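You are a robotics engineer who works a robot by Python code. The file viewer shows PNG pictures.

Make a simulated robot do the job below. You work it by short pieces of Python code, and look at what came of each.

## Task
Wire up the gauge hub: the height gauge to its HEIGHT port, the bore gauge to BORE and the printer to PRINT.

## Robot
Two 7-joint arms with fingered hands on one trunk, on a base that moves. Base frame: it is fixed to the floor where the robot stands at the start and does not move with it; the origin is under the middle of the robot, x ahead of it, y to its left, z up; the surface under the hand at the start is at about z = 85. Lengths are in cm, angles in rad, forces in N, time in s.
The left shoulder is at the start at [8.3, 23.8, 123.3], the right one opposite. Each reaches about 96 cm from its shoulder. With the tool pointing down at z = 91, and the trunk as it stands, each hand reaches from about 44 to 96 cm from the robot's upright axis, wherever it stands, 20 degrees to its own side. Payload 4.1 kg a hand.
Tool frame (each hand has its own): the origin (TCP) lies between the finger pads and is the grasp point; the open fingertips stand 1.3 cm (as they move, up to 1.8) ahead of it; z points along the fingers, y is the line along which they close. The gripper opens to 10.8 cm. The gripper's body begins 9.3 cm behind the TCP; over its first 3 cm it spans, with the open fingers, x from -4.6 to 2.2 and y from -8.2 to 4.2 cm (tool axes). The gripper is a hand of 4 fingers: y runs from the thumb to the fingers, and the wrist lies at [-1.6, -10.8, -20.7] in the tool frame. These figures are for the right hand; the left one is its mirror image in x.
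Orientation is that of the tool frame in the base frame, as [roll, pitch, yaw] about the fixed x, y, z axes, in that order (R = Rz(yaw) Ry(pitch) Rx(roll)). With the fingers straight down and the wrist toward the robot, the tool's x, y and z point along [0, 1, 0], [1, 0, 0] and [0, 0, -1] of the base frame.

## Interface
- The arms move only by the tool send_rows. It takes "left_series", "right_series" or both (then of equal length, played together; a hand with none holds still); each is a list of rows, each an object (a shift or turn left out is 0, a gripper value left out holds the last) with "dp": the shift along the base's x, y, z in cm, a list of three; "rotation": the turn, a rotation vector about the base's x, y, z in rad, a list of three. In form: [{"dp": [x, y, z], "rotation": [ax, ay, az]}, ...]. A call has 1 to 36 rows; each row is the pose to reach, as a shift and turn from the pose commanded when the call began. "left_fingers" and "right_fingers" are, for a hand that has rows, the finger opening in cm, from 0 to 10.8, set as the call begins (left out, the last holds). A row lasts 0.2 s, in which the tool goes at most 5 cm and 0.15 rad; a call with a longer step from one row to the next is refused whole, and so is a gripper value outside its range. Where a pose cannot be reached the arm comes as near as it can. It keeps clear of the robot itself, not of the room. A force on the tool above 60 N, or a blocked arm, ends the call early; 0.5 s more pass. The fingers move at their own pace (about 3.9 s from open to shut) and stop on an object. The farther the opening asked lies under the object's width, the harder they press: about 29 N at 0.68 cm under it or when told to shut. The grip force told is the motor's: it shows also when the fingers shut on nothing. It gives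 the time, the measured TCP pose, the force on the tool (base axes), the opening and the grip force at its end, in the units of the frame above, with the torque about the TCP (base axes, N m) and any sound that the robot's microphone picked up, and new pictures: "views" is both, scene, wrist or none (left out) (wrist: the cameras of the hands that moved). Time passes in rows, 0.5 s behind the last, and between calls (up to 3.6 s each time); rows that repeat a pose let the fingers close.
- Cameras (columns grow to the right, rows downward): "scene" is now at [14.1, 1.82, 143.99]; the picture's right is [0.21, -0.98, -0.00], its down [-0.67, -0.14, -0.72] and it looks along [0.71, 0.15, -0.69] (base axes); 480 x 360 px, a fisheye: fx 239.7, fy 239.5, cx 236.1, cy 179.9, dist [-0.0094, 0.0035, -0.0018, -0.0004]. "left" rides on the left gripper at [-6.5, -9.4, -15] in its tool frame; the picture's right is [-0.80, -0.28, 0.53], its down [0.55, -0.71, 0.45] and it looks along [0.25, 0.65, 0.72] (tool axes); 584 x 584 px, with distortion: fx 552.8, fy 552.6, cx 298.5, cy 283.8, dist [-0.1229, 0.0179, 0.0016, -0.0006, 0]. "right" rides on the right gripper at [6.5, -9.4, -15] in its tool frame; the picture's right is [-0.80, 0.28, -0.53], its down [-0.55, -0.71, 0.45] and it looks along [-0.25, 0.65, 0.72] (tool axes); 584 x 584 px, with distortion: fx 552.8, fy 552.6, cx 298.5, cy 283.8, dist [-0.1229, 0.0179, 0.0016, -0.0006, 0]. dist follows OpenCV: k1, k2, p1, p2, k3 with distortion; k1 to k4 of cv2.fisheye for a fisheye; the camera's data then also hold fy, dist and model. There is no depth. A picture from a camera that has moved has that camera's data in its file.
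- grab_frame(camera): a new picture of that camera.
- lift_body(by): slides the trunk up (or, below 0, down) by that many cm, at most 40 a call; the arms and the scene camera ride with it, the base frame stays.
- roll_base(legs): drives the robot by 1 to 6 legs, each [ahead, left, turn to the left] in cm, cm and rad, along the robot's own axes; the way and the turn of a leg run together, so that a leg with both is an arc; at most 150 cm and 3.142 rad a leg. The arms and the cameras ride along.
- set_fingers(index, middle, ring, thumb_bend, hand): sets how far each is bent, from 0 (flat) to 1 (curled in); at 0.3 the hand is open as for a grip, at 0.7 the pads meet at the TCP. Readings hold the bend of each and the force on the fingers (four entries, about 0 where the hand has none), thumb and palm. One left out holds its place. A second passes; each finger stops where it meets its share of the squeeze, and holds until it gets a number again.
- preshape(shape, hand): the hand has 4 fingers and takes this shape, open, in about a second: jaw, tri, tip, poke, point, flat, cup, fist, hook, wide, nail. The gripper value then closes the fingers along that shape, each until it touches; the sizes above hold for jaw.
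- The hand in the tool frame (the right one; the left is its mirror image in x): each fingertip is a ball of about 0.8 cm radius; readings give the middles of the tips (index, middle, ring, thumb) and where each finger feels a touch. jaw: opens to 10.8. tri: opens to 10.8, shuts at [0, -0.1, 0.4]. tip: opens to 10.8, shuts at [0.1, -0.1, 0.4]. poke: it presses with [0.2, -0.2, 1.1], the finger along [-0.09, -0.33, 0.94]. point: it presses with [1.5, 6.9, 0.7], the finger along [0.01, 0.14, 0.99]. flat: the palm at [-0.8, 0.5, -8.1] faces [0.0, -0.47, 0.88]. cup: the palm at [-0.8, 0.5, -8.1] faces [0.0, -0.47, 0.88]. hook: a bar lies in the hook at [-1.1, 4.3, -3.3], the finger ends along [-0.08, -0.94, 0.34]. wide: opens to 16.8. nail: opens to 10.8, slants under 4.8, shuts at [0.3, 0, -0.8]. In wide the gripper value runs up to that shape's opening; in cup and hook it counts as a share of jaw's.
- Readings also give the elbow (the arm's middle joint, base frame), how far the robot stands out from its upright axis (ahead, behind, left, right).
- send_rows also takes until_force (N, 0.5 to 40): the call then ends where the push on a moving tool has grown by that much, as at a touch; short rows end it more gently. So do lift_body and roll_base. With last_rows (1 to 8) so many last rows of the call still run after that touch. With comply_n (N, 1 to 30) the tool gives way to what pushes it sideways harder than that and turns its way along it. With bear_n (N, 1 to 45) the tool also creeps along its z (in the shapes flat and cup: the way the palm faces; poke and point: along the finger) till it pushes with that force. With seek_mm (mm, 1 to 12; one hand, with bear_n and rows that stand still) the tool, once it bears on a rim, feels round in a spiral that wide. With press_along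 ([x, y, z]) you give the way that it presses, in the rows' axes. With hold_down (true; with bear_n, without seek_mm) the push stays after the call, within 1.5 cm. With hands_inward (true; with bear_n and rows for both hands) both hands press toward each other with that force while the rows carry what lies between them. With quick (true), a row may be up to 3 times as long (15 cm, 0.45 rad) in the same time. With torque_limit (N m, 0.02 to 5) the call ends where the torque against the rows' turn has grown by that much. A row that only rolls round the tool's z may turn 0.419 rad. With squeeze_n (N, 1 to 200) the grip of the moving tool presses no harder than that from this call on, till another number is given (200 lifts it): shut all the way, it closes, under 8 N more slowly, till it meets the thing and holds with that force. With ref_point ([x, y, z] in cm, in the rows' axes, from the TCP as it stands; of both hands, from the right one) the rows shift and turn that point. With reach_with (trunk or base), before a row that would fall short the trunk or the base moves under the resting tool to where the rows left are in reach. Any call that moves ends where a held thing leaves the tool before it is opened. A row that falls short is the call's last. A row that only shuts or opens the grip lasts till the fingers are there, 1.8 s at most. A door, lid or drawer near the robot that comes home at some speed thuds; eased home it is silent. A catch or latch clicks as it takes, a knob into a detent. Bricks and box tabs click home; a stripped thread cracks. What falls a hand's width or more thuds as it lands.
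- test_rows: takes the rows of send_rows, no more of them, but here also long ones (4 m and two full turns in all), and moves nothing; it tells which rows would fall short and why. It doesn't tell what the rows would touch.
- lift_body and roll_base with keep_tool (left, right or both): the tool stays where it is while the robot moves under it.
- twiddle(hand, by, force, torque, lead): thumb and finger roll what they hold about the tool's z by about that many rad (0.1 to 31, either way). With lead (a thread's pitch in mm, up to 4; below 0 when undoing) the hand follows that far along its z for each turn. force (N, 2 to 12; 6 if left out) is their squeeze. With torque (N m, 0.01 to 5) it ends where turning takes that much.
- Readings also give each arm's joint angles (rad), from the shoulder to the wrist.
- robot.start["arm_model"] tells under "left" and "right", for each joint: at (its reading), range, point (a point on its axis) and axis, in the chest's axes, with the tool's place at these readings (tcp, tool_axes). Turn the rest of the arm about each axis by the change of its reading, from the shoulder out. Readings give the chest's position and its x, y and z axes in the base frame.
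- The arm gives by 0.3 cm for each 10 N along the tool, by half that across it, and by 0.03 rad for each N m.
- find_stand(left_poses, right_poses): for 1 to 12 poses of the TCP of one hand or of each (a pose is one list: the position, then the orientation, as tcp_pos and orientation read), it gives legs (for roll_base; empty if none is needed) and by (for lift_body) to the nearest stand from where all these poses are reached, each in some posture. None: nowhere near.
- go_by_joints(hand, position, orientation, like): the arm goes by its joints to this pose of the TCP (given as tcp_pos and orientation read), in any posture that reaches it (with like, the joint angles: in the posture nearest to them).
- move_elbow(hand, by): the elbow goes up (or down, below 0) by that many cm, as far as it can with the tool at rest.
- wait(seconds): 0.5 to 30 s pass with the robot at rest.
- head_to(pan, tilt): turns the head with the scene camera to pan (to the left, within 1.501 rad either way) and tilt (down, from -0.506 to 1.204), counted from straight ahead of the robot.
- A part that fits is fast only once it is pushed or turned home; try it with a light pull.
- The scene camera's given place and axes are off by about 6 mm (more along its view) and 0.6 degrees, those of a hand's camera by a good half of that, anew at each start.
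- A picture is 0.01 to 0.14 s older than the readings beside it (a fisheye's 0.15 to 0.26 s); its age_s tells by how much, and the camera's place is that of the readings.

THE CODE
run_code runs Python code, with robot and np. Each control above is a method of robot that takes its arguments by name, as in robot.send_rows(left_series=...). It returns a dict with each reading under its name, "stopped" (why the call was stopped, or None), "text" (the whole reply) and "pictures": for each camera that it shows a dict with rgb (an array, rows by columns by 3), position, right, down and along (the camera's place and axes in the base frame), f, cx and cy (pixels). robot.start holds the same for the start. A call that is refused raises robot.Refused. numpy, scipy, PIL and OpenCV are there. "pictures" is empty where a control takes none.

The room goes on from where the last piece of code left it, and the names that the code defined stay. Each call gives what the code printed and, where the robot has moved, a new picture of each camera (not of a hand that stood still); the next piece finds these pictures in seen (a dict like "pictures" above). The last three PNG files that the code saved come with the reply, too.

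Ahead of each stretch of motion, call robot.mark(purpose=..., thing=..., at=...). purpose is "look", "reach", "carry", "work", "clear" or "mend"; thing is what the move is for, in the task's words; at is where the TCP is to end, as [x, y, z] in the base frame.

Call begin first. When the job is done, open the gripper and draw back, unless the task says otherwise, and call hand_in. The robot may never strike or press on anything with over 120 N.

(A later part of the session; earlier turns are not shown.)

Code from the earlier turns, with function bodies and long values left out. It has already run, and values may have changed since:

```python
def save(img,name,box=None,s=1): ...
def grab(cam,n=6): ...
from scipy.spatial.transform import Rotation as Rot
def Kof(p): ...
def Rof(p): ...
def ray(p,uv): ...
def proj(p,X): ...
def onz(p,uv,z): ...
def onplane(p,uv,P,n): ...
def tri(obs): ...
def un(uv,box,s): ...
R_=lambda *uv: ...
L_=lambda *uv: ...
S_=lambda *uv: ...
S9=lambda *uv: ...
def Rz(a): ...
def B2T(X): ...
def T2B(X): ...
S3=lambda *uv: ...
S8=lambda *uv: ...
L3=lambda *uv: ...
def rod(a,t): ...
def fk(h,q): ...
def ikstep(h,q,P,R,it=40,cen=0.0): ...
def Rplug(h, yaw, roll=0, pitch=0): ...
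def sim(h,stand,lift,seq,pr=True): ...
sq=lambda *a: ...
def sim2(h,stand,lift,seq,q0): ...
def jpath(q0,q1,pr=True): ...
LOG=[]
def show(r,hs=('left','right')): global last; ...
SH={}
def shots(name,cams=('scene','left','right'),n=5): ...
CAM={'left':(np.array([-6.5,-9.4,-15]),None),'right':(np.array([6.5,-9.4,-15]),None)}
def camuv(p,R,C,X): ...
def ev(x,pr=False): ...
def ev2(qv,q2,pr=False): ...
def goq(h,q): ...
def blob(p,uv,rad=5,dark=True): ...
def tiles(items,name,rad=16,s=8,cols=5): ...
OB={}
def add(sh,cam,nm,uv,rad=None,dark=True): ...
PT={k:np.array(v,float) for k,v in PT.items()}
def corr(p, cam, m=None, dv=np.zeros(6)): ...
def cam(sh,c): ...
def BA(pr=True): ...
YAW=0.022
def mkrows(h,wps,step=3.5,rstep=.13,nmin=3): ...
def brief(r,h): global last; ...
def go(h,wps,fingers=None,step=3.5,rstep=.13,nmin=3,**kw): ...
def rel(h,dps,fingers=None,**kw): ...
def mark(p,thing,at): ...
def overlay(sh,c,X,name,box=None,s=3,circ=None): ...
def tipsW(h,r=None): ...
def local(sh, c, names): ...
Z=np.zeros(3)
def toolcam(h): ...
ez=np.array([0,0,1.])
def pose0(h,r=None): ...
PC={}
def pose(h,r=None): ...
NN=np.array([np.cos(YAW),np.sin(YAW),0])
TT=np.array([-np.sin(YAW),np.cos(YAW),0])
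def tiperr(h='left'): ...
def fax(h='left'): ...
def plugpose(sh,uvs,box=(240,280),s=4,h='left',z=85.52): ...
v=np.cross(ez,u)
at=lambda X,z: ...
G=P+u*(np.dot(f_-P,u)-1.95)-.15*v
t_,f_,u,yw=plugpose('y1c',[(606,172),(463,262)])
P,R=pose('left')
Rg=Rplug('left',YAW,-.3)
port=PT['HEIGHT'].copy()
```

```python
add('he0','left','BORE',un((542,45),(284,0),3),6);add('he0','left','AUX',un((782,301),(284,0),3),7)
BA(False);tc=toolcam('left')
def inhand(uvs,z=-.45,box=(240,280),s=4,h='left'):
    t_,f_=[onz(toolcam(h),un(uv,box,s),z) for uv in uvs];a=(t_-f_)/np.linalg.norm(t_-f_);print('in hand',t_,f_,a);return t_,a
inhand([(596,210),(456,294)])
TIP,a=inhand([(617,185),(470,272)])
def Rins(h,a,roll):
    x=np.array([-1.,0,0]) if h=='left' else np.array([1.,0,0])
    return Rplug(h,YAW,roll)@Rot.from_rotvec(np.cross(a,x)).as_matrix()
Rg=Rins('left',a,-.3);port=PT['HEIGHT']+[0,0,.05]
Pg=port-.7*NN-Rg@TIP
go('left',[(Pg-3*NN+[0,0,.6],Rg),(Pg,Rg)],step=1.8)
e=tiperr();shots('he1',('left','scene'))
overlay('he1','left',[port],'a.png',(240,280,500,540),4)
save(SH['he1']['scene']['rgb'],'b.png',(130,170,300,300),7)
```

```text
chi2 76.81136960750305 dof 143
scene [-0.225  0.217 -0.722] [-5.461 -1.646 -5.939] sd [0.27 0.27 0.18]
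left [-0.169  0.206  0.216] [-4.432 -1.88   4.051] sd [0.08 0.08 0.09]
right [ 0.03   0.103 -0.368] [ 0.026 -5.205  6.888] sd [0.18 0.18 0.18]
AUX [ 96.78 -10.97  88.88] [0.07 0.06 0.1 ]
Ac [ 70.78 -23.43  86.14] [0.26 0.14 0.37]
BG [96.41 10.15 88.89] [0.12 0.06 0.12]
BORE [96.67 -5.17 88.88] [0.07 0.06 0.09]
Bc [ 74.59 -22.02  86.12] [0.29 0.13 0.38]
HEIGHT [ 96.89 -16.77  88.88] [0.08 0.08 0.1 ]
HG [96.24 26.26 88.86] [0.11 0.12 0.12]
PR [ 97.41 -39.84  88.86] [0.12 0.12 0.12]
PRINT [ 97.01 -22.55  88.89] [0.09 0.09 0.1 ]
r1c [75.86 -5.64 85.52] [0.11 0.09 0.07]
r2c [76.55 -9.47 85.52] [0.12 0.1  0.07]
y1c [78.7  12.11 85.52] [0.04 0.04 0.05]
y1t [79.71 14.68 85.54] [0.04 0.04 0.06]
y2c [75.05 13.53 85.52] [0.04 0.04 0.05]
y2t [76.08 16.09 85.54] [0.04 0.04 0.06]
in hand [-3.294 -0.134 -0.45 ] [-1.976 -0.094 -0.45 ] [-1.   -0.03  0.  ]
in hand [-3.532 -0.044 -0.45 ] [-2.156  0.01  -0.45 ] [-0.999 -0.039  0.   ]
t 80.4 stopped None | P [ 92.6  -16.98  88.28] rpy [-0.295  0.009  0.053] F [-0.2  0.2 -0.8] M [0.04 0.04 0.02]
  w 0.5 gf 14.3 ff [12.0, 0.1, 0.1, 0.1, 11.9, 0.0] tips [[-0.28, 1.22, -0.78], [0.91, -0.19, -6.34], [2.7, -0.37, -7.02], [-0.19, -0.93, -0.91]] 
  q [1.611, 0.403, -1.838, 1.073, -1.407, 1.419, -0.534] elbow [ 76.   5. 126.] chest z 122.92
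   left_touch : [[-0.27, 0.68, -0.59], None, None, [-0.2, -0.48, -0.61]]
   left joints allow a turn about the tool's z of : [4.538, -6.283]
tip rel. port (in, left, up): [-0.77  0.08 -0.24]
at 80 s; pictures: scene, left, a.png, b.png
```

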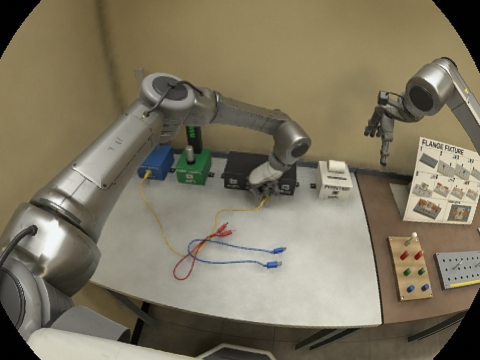

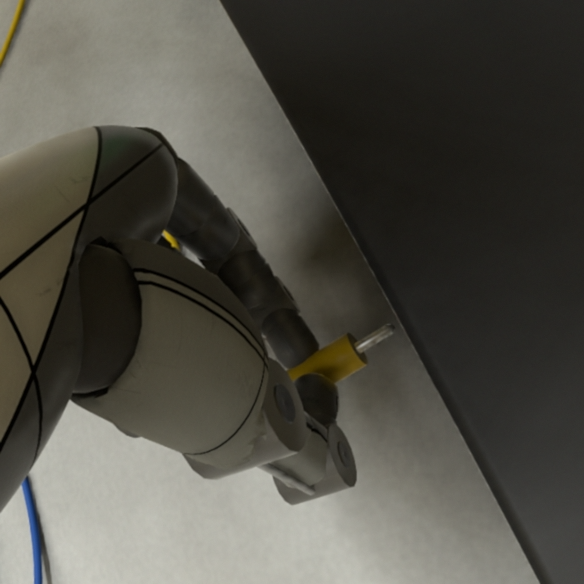

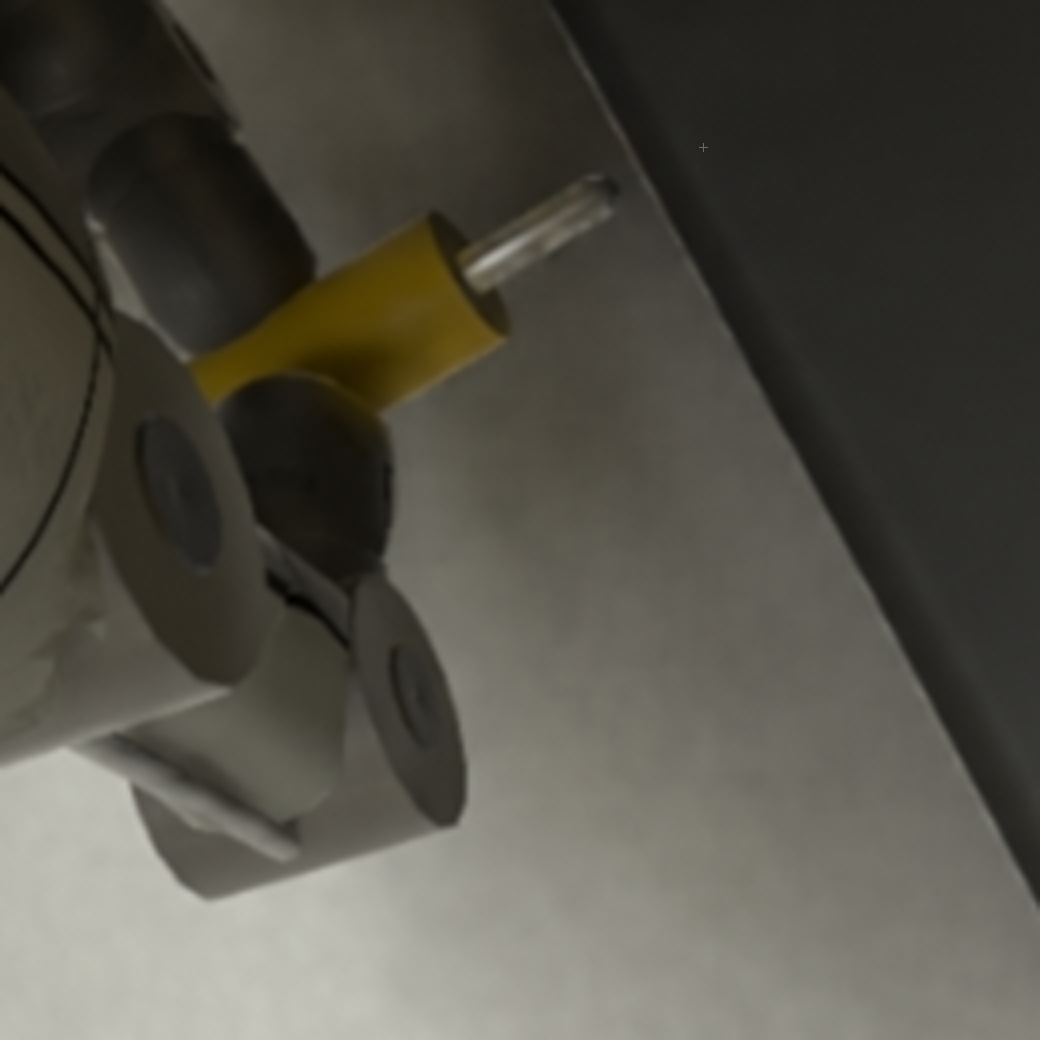

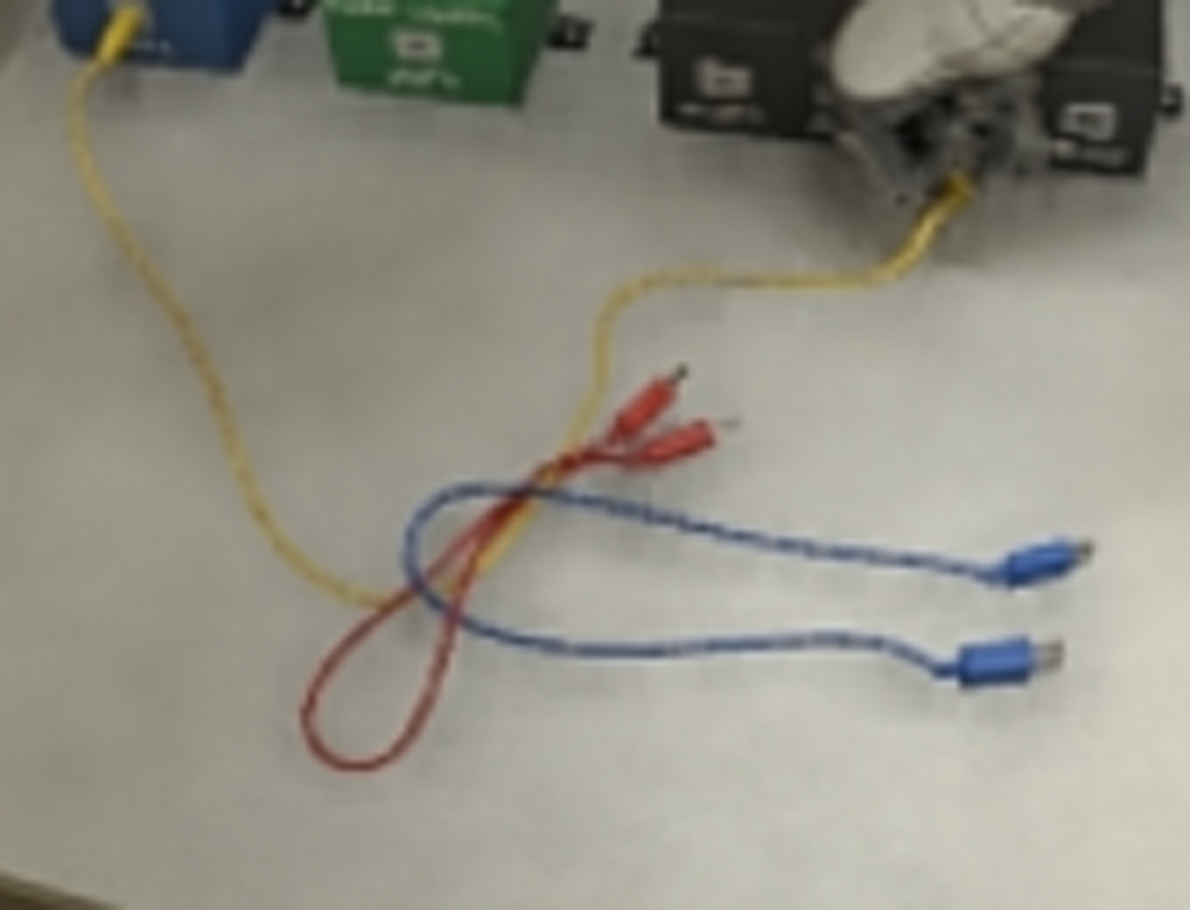

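```python
LL=[r for r in LOG if r['time_s']>13]
Cm=np.mean([r['chest position'] for r in LL],0);Am=np.mean([r['chest axes'] for r in LL],0).T
print(Cm,np.std([r['chest position'] for r in LL],0),np.std([r['chest axes'] for r in LL],0)*1e3)
for r in LL:
    p,R,_,_=fk('left',np.array(r['left_joint angles']));Pf=B2T(Am@p+Cm);P,R0=pose0('left',r);key=('left',id(r))
    print(r['time_s'],Pf.round(2),(P-Pf).round(2),(B2T(PC[key])-R0@CAM['left'][0]-Pf).round(2) if key in PC else '')
```

```text
[ 30.731 -11.347 122.888] [0.115 0.082 0.066] [[0.035 0.084 0.777]
 [0.084 0.042 0.351]
 [0.755 0.387 0.   ]]
13.1 [ 75.81   9.86 100.93] [ 0.42 -0.03 -0.31] 
15.8 [74.43 13.02 88.83] [ 0.41  0.1  -0.31] 
18.6 [74.44 12.96 86.57] [ 0.43 -0.16 -0.29] 
21.3 [74.6  13.15 86.72] [ 0.14 -0.1  -0.25] 
22.6 [74.57 13.21 86.53] [ 0.33 -0.02 -0.21] 
23.6 [74.66 13.33 86.48] [ 0.34 -0.   -0.24] 
25.3 [74.73 13.3  86.5 ] [ 0.47  0.   -0.18] 
26.8 [74.93 13.48 89.72] [ 0.37 -0.06 -0.25] 
27.7 [74.89 13.42 89.66] [ 0.43 -0.01 -0.22] 
30.6 [74.87 12.97 87.89] [ 0.41 -0.02 -0.18] 
33.4 [74.59 13.34 85.69] [ 0.28 -0.02 -0.19] 
34.5 [74.66 13.41 85.64] [ 0.2  -0.01 -0.27] 
36.1 [72.87 14.28 85.36] [ 0.51  0.03 -0.23] 
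37.1 [72.93 14.31 85.26] [ 0.43 -0.01 -0.16] 
38.2 [72.91 14.1  85.34] [ 0.3   0.04 -0.13] 
40.2 [72.89 14.09 85.24] [ 0.19  0.02 -0.25] 
41.4 [72.98 14.16 87.81] [ 0.29 -0.05 -0.24] 
44.7 [81.7  15.94 92.87] [ 0.29 -0.13 -0.17] [ 0.54 -0.05 -0.2 ]
47.5 [91.56 26.38 88.59] [ 0.32 -0.04 -0.36] [ 0.55  0.03 -0.25]
49.9 [92.88 26.2  88.77] [ 0.43  0.04 -0.43] [ 0.56  0.17 -0.3 ]
51.9 [93.2  26.3  88.62] [ 0.33 -0.13 -0.24] [ 0.44  0.08 -0.17]
54.4 [93.91 26.3  88.63] [ 0.14  0.   -0.19] [ 0.25  0.03 -0.09]
56.7 [94.24 26.31 88.67] [-0.02 -0.05 -0.14] [ 0.14  0.04 -0.15]
57.8 [94.01 26.25 88.57] [ 0.18  0.01 -0.06] [ 0.34 -0.03 -0.05]
58.7 [93.93 26.31 88.66] [ 0.3  -0.12 -0.17] [ 0.4  -0.   -0.21]
59.8 [93.7  26.18 88.99] [ 0.47  0.12 -0.46] [ 0.48  0.09 -0.42]
60.9 [93.71 26.19 88.75] [ 0.39 -0.03 -0.36] [ 0.46  0.21 -0.35]
63.0 [84.07 18.43 93.21] [ 0.31  0.03 -0.3 ] [ 0.51 -0.02 -0.2 ]
66.5 [77.96 11.83 88.24] [ 0.35  0.11 -0.29] [ 0.43 -0.14 -0.31]
69.0 [80.19 10.77 85.42] [ 0.36  0.01 -0.38] [ 0.4  -0.14 -0.13]
70.0 [80.21 10.58 85.31] [ 0.36 -0.1  -0.26] [ 0.46 -0.22 -0.12]
72.2 [80.32 10.55 85.35] [ 0.21 -0.1  -0.28] [ 0.32 -0.24 -0.14]
73.4 [80.25 10.55 88.08] [ 0.34 -0.02 -0.37] [ 0.48 -0.08 -0.26]
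78.3 [ 83.64 -17.1   93.4 ] [ 0.45  0.02 -0.25] [ 0.49 -0.03 -0.32]
80.4 [ 92.11 -16.9   88.6 ] [ 0.51 -0.15 -0.37] [ 0.47  0.   -0.27]
at 80 s; pictures: none, as the robot has not moved
```

```python
FKO={'left':np.array([.42,-.02,-.28])}
def pose(h,r=None):
    r=r or last;P,R=pose0(h,r);key=(h,id(r));E=[P]
    if key not in PC and r is last: PC[key]=robot.grab_frame(camera=h)['pictures'][h]['position']
    if key in PC: E.append(B2T(PC[key])-R@CAM[h][0])
    if h in FKO and np.linalg.norm(r[h+'_contact_force'])<2.5 and abs(r['chest position'][2]-Cm[2])<.3:
        Pf=B2T(Am@fk(h,np.array(r[h+'_joint angles']))[0]+Cm)+FKO[h]
        if np.linalg.norm(Pf-np.mean(E,0))<.3:E.append(Pf)
    return np.mean(E,0),R
port=PT['HEIGHT'].copy()
def enter(h,thing,depth=1.45):
    e=tiperr(h);c=-(e-NN*(e@NN));P,R=pose(h);mark('work',thing,P-e+NN*1.3)
    xs=np.r_[.2,.4,np.arange(.55,depth-e@NN,.15)]
    rel(h,[c+NN*x for x in xs],until_force=5,squeeze_n=22);return tiperr(h)
enter('left','HEIGHT port');shots('he2',('left',));overlay('he2','left',[port],'a.png',(240,280,500,540),4)
```

```text
tip rel. port (in, left, up): [-0.79  0.1  -0.18]
t 83.5 stopped stopped in row 13 (left hand): the force on the tool changed by as much as was asked; the commanded pose now lies on the row's line, as far along as the tool got | P [ 94.07 -17.08  88.51] rpy [-0.295  0.005  0.057] F [-1.3  1.6  0.7] M [-0.01 -0.03  0.07]
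  w 0.48 gf 21.7 ff [20.9, 0.1, 0.1, 0.1, 20.6, 0.0] tips [[-0.28, 1.08, -0.83], [0.91, -0.19, -6.34], [2.7, -0.37, -7.02], [-0.19, -0.93, -0.91]] 
  q [1.606, 0.382, -1.834, 0.998, -1.401, 1.431, -0.585] elbow [ 76.   4. 126.] chest z 122.92
   left_touch : [[-0.27, 0.73, -0.57], None, None, [-0.06, -0.38, -0.49]]
   left joints allow a turn about the tool's z of : [4.538, -6.283]
   stopped in row 13 (left hand) : the force on the tool changed by as much as was asked; the commanded pose now lies on the row's line, as far along as the tool got
tip rel. port (in, left, up): [ 0.7  -0.04  0.06]
at 83 s; pictures: scene, left, a.png
```

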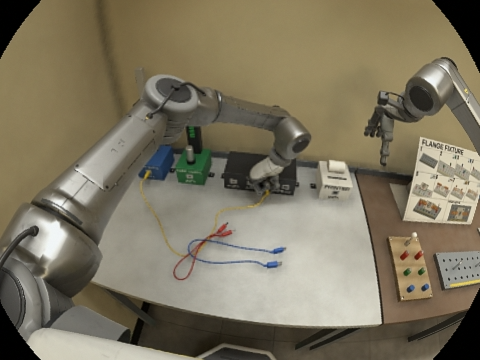

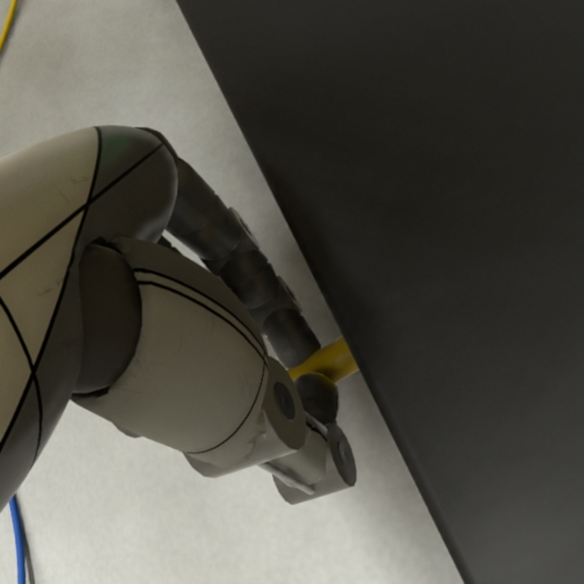

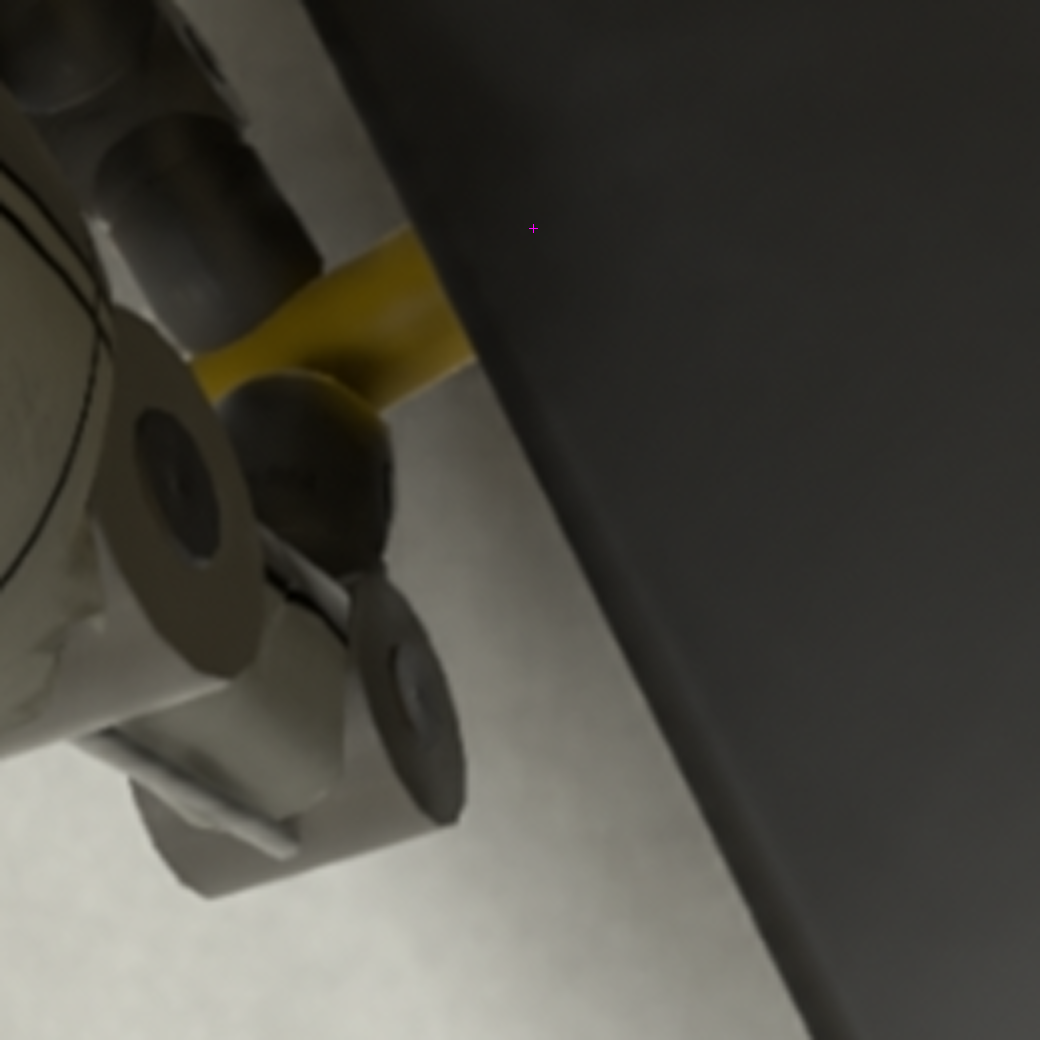

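```python
def home(h,c=Z,adv=1.4,f=21,hold=6):
    rel(h,[(NN*adv+c)*x for x in np.linspace(0,1,8)[1:]]+[NN*adv+c]*hold,bear_n=f,press_along=T2B(NN).tolist(),squeeze_n=27);return tiperr(h)
home('left',TT*.06+ez*.12)
```

```text
t 86.6 stopped None | P [ 94.98 -17.08  88.69] rpy [-0.295  0.008  0.057] F [-21.    3.1   1.8] M [-0.   -0.15  0.08]
  w 0.43 gf 26.8 ff [26.1, 0.0, 0.0, 0.0, 24.0, 0.1] tips [[-0.28, 1.08, -0.83], [0.91, -0.19, -6.34], [2.7, -0.37, -7.02], [-0.19, -0.93, -0.91]] 
  q [1.597, 0.361, -1.831, 0.93, -1.395, 1.442, -0.635] elbow [ 75.   3. 125.] chest z 122.89
   left_mean force : [-22.29, -1.2, 2.23]
   left_touch : [[-0.2, 0.71, -0.62], None, None, [-0.04, -0.34, -0.5]]
   right_mean force : [0.21, 0.12, -0.09]
   left joints allow a turn about the tool's z of : [4.189, -0.873]
   heard : snap
tip rel. port (in, left, up): [ 1.62 -0.06  0.23]
at 87 s; pictures: scene, left
```

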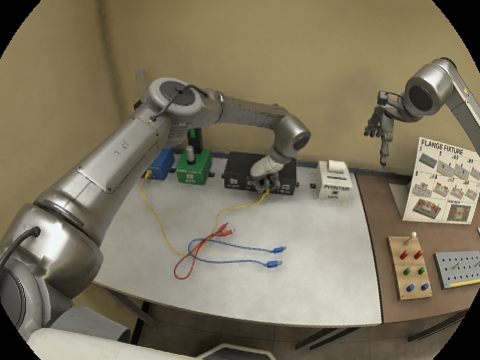

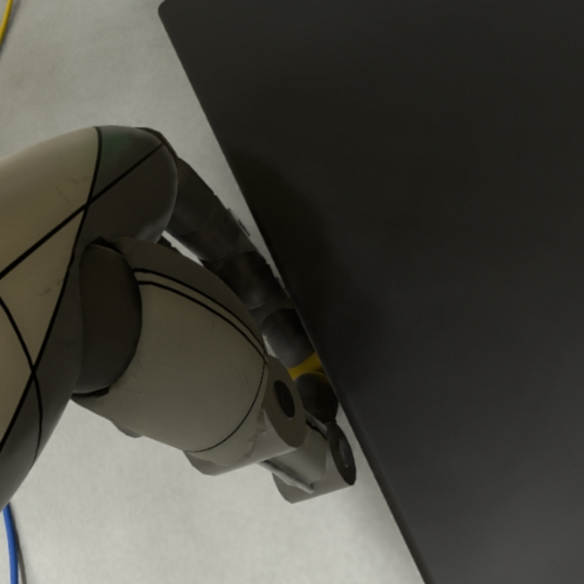

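```python
def tug(h):
    f0=fax(h)[0];x1=min(.9,-f0/25)
    rel(h,[-NN*x1*k for k in (.35,.7,1)]);f1=fax(h)[0]
    if f1<2:
        k=max(22,(f1-f0)/x1);x=min(.45,(3.5-f1)/k);rel(h,[-NN*x*.5,-NN*x])
    tiperr(h);return fax(h)
print(tug('left'))
p=cam('he1','scene')
for k,uv in dict(r1t=(685,370),r1c=(648,406),r1b=(610,443),r2t=(738,423),r2c=(683,443),r2b=(630,462),Bt=(1092,547),Bc=(1040,563),Bb=(985,577),At=(1062,654),Ac=(995,662),Ab=(938,671),yk=(610,310),yk2=(595,410)).items():print(k,onz(p,un(uv,(130,170),7),85.5))
```

```text
t 87.7 stopped None | P [ 94.89 -17.06  88.63] rpy [-0.296  0.005  0.056] F [-1.1  1.7 -0.3] M [ 0.02 -0.06  0.11]
  w 0.43 gf 26.9 ff [26.5, 0.0, 0.0, 0.0, 25.6, 0.0] tips [[-0.28, 1.08, -0.83], [0.91, -0.19, -6.34], [2.7, -0.37, -7.02], [-0.19, -0.93, -0.91]] 
  q [1.604, 0.374, -1.831, 0.965, -1.4, 1.436, -0.607] elbow [ 76.   4. 126.] chest z 122.97
   left_touch : [[-0.23, 0.71, -0.65], None, None, [-0.09, -0.31, -0.46]]
   left joints allow a turn about the tool's z of : [4.363, -1.047]
t 88.6 stopped None | P [ 94.9  -17.07  88.6 ] rpy [-0.296  0.005  0.056] F [2.4 1.8 0.3] M [ 0.03 -0.02  0.06]
  w 0.42 gf 27.2 ff [26.4, 0.0, 0.1, 0.0, 25.5, 0.0] tips [[-0.28, 1.08, -0.83], [0.91, -0.19, -6.34], [2.7, -0.37, -7.02], [-0.19, -0.93, -0.91]] 
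  q [1.604, 0.375, -1.831, 0.967, -1.4, 1.436, -0.607] elbow [ 76.   4. 126.] chest z 122.98
   left_touch : [[-0.19, 0.61, -0.56], None, None, [-0.07, -0.36, -0.49]]
   left joints allow a turn about the tool's z of : [4.363, -1.047]
tip rel. port (in, left, up): [ 1.54 -0.05  0.14]
[2.479 1.774 0.3  ]
r1t [82.132 -6.254 85.5  ]
r1c [79.979 -5.089 85.5  ]
r1b [77.823 -3.93  85.5  ]
r2t [79.815 -9.001 85.5  ]
r2c [78.398 -6.928 85.5  ]
r2b [77.053 -4.96  85.5  ]
Bt [ 76.075 -24.224  85.5  ]
Bc [ 75.033 -22.16   85.5  ]
Bb [ 74.069 -20.016  85.5  ]
At [ 71.022 -23.359  85.5  ]
Ac [ 70.319 -20.785  85.5  ]
Ab [ 69.613 -18.643  85.5  ]
yk [84.749 -2.315 85.5  ]
yk2 [79.347 -2.921 85.5  ]
at 89 s; pictures: scene
```

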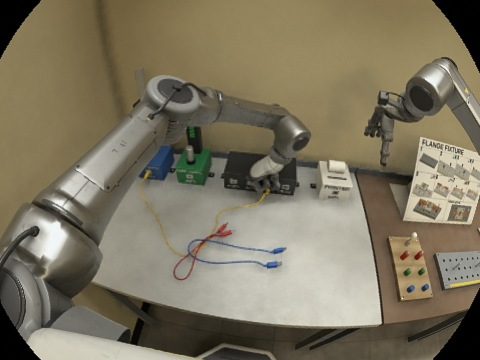

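```python
P,R=pose('left')
mark('clear','height gauge cable plug',P+[-1.5,.8,3])
rel('left',[NN*.1]*3,fingers=2.3)
yw=np.arctan2(-9.0+4.96,79.815-77.053);u=np.array([np.cos(yw),np.sin(yw),0]);G=np.array([78.4,-6.93,88.6])-.5*u
mark('reach','bore gauge cable plug',at(G,85.1))
go('left',[(P-R[:,2]*2.8-NN*1.2,R),([83,-11,92],Rplug('left',-.6,-.05)),(G,Rplug('left',yw,.05))],step=2.5)
shots('r2a',('left','scene'));save(SH['r2a']['left']['rgb'],'a.png',(240,240,500,500),4)
save(SH['r2a']['scene']['rgb'],'b.png',(180,150,320,290),7)
```

```text
t 90.3 stopped None | P [ 94.75 -16.99  88.76] rpy [-0.296  0.008  0.055] F [ 0.2  0.1 -0.4] M [ 0.01 -0.01 -0.02]
  w 2.37 gf 0.1 ff [0.0, 0.0, 0.1, 0.1, 0.0, 0.1] tips [[-0.22, 1.94, -0.76], [0.99, -0.4, -5.22], [2.7, -0.73, -6.01], [-0.04, -2.03, -0.92]] 
  q [1.604, 0.377, -1.831, 0.967, -1.4, 1.438, -0.611] elbow [ 76.   3. 126.] chest z 122.98
   left_mean force : [-0.04, 0.22, 0.17]
   right_mean force : [0.03, -0.08, 0.17]
   left joints allow a turn about the tool's z of : [4.363, -1.047]
t 93.5 stopped None | P [78.04 -6.38 88.44] rpy [ 0.044  0.003 -0.973] F [-0.   0.3 -0.2] M [-0.01  0.02 -0.01]
  w 2.33 gf 0.1 ff [0.0, 0.1, 0.0, 0.0, 0.0, 0.0] tips [[-0.22, 1.94, -0.76], [1.0, -0.36, -5.12], [2.7, -0.73, -6.01], [-0.04, -2.03, -0.92]] 
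  q [1.803, 0.553, -2.077, 2.037, -2.079, 1.353, -0.506] elbow [ 74.   8. 134.] chest z 122.91
   left joints allow a turn about the tool's z of : [2.967, -4.538]
at 94 s; pictures: scene, left, a.png, b.png
```

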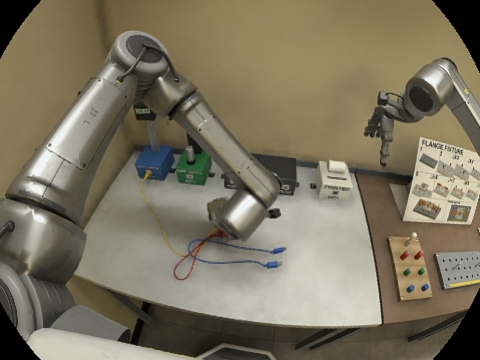

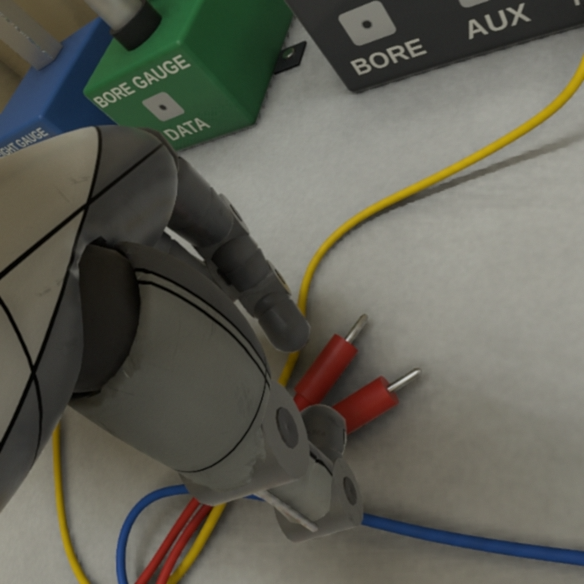

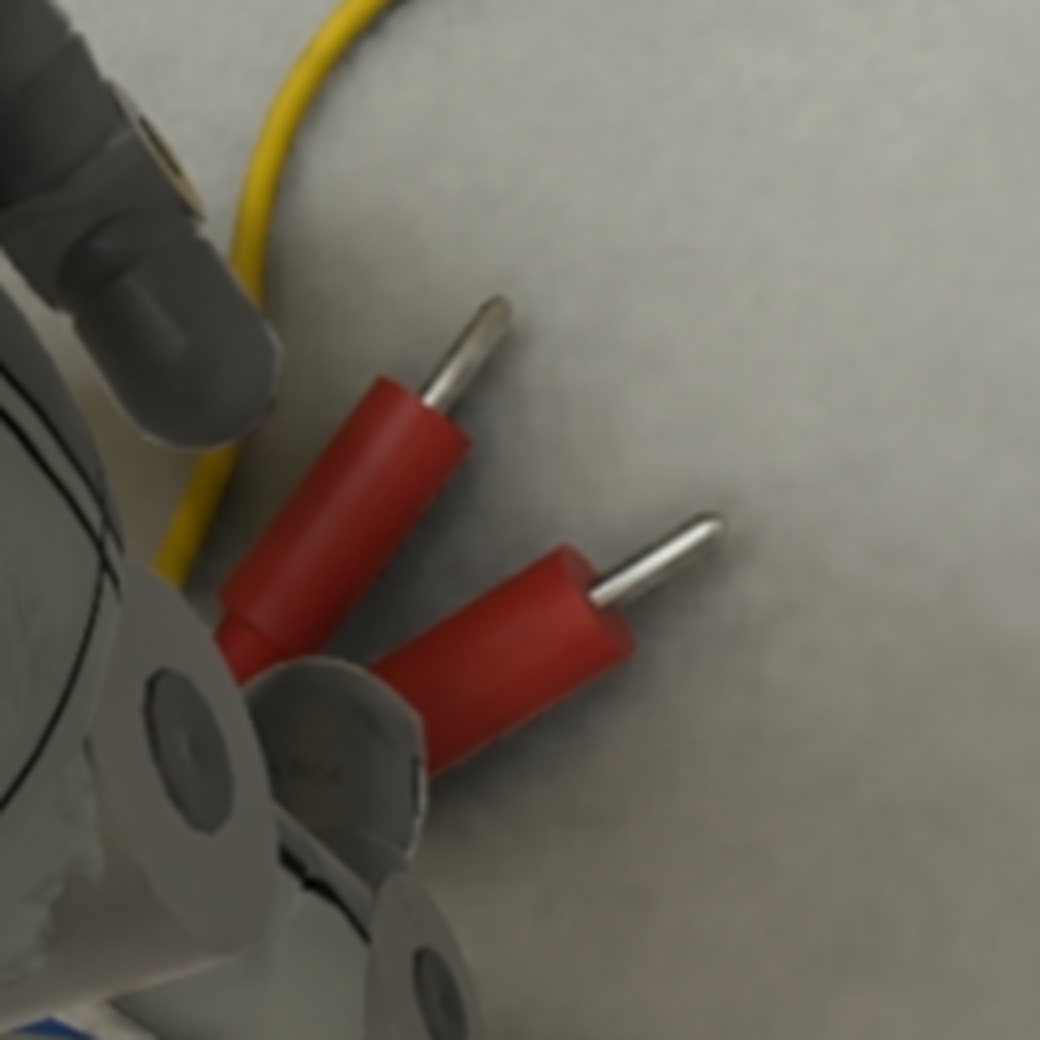

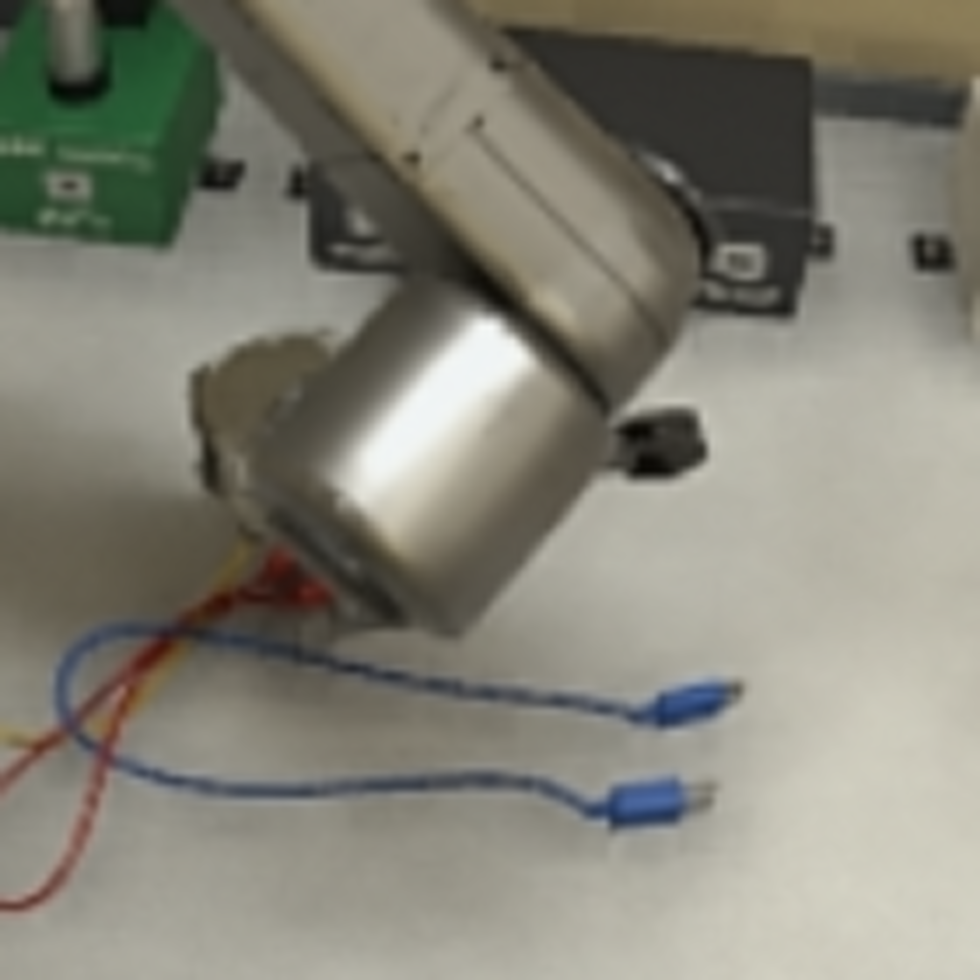

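```python
add('r2a','left','BORE',(367,24),9);add('r2a','left','BG',(162,107),6);print(OB[('r2a','left','BORE')],OB[('r2a','left','BG')])
BA(False)
t1,f1,u1,yw1=plugpose('r2a',[(507,298),(427,408)],(240,240))
t_,f_,u,yw=plugpose('r2a',[(726,518),(598,600)],(240,240))
P,R=pose('left');p=cam('r2a','left');v=np.cross(ez,u);G=f_-1.95*u
loc=lambda X:np.array([(X-G)@u,(X-G)@v]).round(2)
print('r1 front,back',loc(f1),loc(f1-2.9*u1))
for uv in [(365,520),(420,533),(260,495),(500,548)]:print('blue',loc(onz(p,uv,85.25)))
```

```text
[366.482  24.029] [162.403 106.947]
chi2 79.02267071354777 dof 147
scene [-0.242  0.233 -0.69 ] [-5.104 -1.651 -6.118] sd [0.27 0.27 0.18]
left [-0.158  0.212  0.224] [-4.065 -2.016  4.16 ] sd [0.07 0.08 0.08]
right [ 0.011  0.092 -0.382] [ 0.226 -5.314  6.903] sd [0.18 0.18 0.18]
AUX [ 96.75 -10.95  88.92] [0.07 0.06 0.09]
Ac [ 70.79 -23.4   86.16] [0.26 0.13 0.37]
BG [96.36 10.15 88.94] [0.08 0.05 0.1 ]
BORE [96.65 -5.15 88.92] [0.07 0.05 0.09]
Bc [ 74.59 -21.99  86.14] [0.29 0.13 0.38]
HEIGHT [ 96.87 -16.74  88.92] [0.08 0.07 0.09]
HG [96.23 26.25 88.88] [0.11 0.12 0.11]
PR [ 97.39 -39.8   88.89] [0.12 0.11 0.12]
PRINT [ 96.99 -22.52  88.92] [0.09 0.08 0.09]
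r1c [75.88 -5.63 85.53] [0.11 0.09 0.07]
r2c [76.56 -9.46 85.52] [0.11 0.09 0.07]
y1c [78.7  12.12 85.53] [0.04 0.03 0.05]
y1t [79.72 14.68 85.55] [0.04 0.03 0.06]
y2c [75.06 13.53 85.53] [0.04 0.03 0.05]
y2t [76.08 16.09 85.55] [0.04 0.04 0.06]
tip [82.135 -6.133 85.52 ] front [80.937 -5.46  85.52 ] yaw -0.5116152746410964 tool [-2.106  3.393  3.066] [-0.875  2.782  3.044]
tip [79.823 -8.876 85.52 ] front [79.007 -7.741 85.52 ] yaw -0.9478789006571401 tool [-3.071 -0.059  2.913] [-1.673 -0.093  2.916]
r1 front,back [1.22 2.9 ] [-1.4   1.67]
blue [-0.76 -3.63]
blue [ 0.87 -4.9 ]
blue [-4.56 -0.75]
blue [ 2.98 -6.42]
at 94 s; pictures: none, as the robot has not moved
```

```python
Rg=Rplug('left',yw,.05)
go('left',[(at(G-.45*v,86.7),Rg),(at(G-.55*v,85.62),Rg),(at(G-1.0*v,85.4),Rg),(at(G-1.1*v,85.17),Rg)],fingers=1.8,step=.5)
shots('r2b',('left',));save(SH['r2b']['left']['rgb'],'a.png',(240,240,500,500),4)
```

```text
t 95.7 stopped None | P [76.98 -6.84 85.3 ] rpy [ 0.053  0.003 -0.951] F [ 0.7 -0.1  0.3] M [-0.01 -0.03  0.  ]
  w 1.86 gf 0.0 ff [0.4, 0.0, 0.0, 0.1, 0.0, 0.1] tips [[-0.18, 1.66, -0.66], [1.0, -0.36, -5.12], [2.74, -0.75, -5.92], [-0.07, -1.81, -0.87]] 
  q [1.737, 0.49, -2.086, 2.009, -2.117, 1.384, -0.436] elbow [ 75.   7. 131.] chest z 122.91
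   left_touch : [[-0.08, 2.31, -0.61], None, None, None]
   left joints allow a turn about the tool's z of : [2.967, -4.189]
at 96 s; pictures: scene, left, a.png
```

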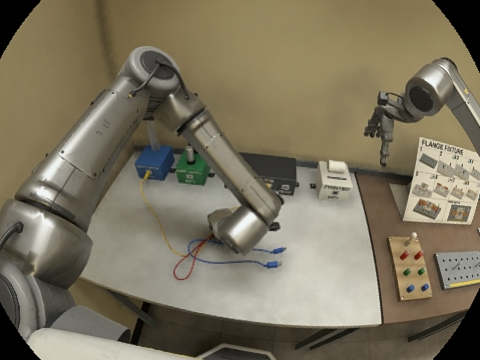

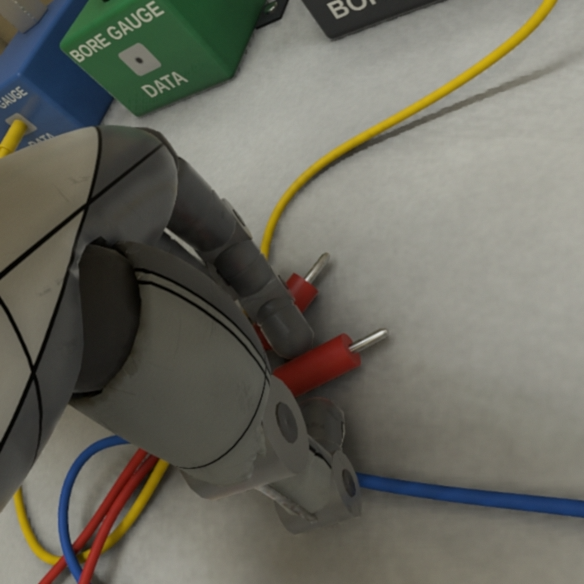

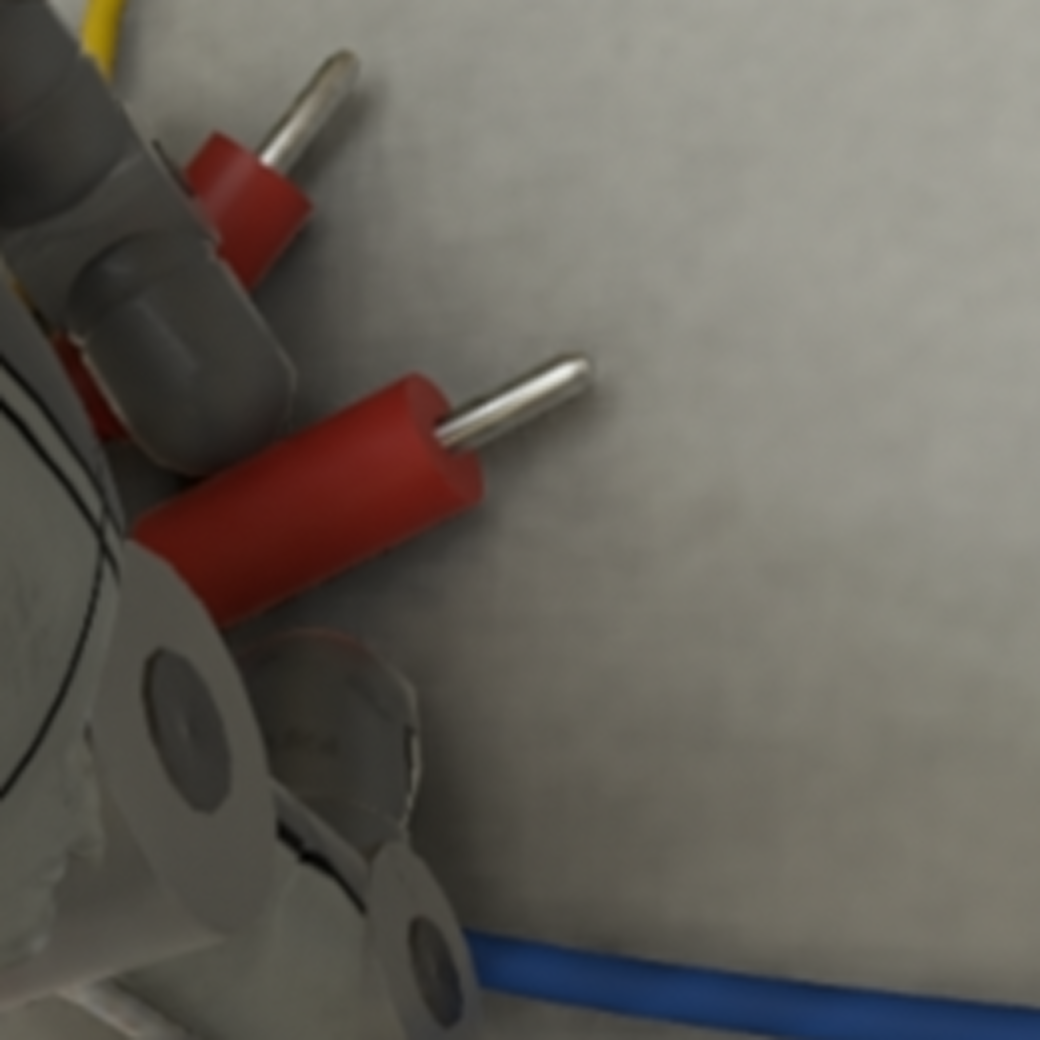

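```python
add('r2b','left','BG',(140,61),7)
t_,f_,u,yw=plugpose('r2b',[(595,364),(443,438)],(240,240));P,R=pose('left');v=np.cross(ez,u)
G=P+u*(np.dot(f_-P,u)-1.9)-.25*v;G[2]=85.1
go('left',[(G,Rplug('left',yw,.05))],nmin=2)
rel('left',[Z]*6,fingers=0,squeeze_n=6,bear_n=4)
shots('r2c',('left',));save(SH['r2c']['left']['rgb'],'a.png',(240,280,500,540),4)
```

```text
tip [78.919 -9.47  85.52 ] front [78.262 -8.215 85.52 ] yaw -1.0883464314474003 tool [-3.269  0.06  -0.222] [-1.866  0.254 -0.208]
t 97.1 stopped None | P [76.83 -6.98 85.16] rpy [ 0.052 -0.001 -1.083] F [-1.1 -1.7  1.4] M [ 0.02 -0.04  0.01]
  w 1.77 gf 0.1 ff [0.0, 0.0, 0.1, 0.0, 0.0, 0.1] tips [[-0.14, 1.75, -0.79], [1.0, -0.36, -5.12], [2.74, -0.75, -5.92], [-0.07, -1.81, -0.87]] 
  q [1.749, 0.497, -2.11, 2.058, -2.211, 1.349, -0.473] elbow [ 75.   7. 132.] chest z 122.91
   left joints allow a turn about the tool's z of : [2.793, -4.363]
t 99.7 stopped None | P [76.8  -6.97 85.08] rpy [ 0.05  -0.002 -1.083] F [-0.1  0.   5.6] M [ 0.03 -0.03 -0.03]
  w 0.58 gf 6.0 ff [7.8, 0.0, 0.0, 0.0, 8.0, 0.1] tips [[-0.35, 1.07, -0.69], [0.93, -0.36, -6.27], [2.72, -0.48, -7.03], [-0.22, -1.13, -0.88]] 
  q [1.745, 0.496, -2.11, 2.056, -2.213, 1.349, -0.471] elbow [ 75.   7. 132.] chest z 122.91
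   left_mean force : [-0.32, 0.12, 4.11]
   left_touch : [[-0.23, 0.63, -0.59], None, None, [-0.28, -0.44, -0.52]]
   right_mean force : [-0.03, -0.25, -0.12]
   left joints allow a turn about the tool's z of : [2.793, -4.363]
at 100 s; pictures: scene, left, a.png
```

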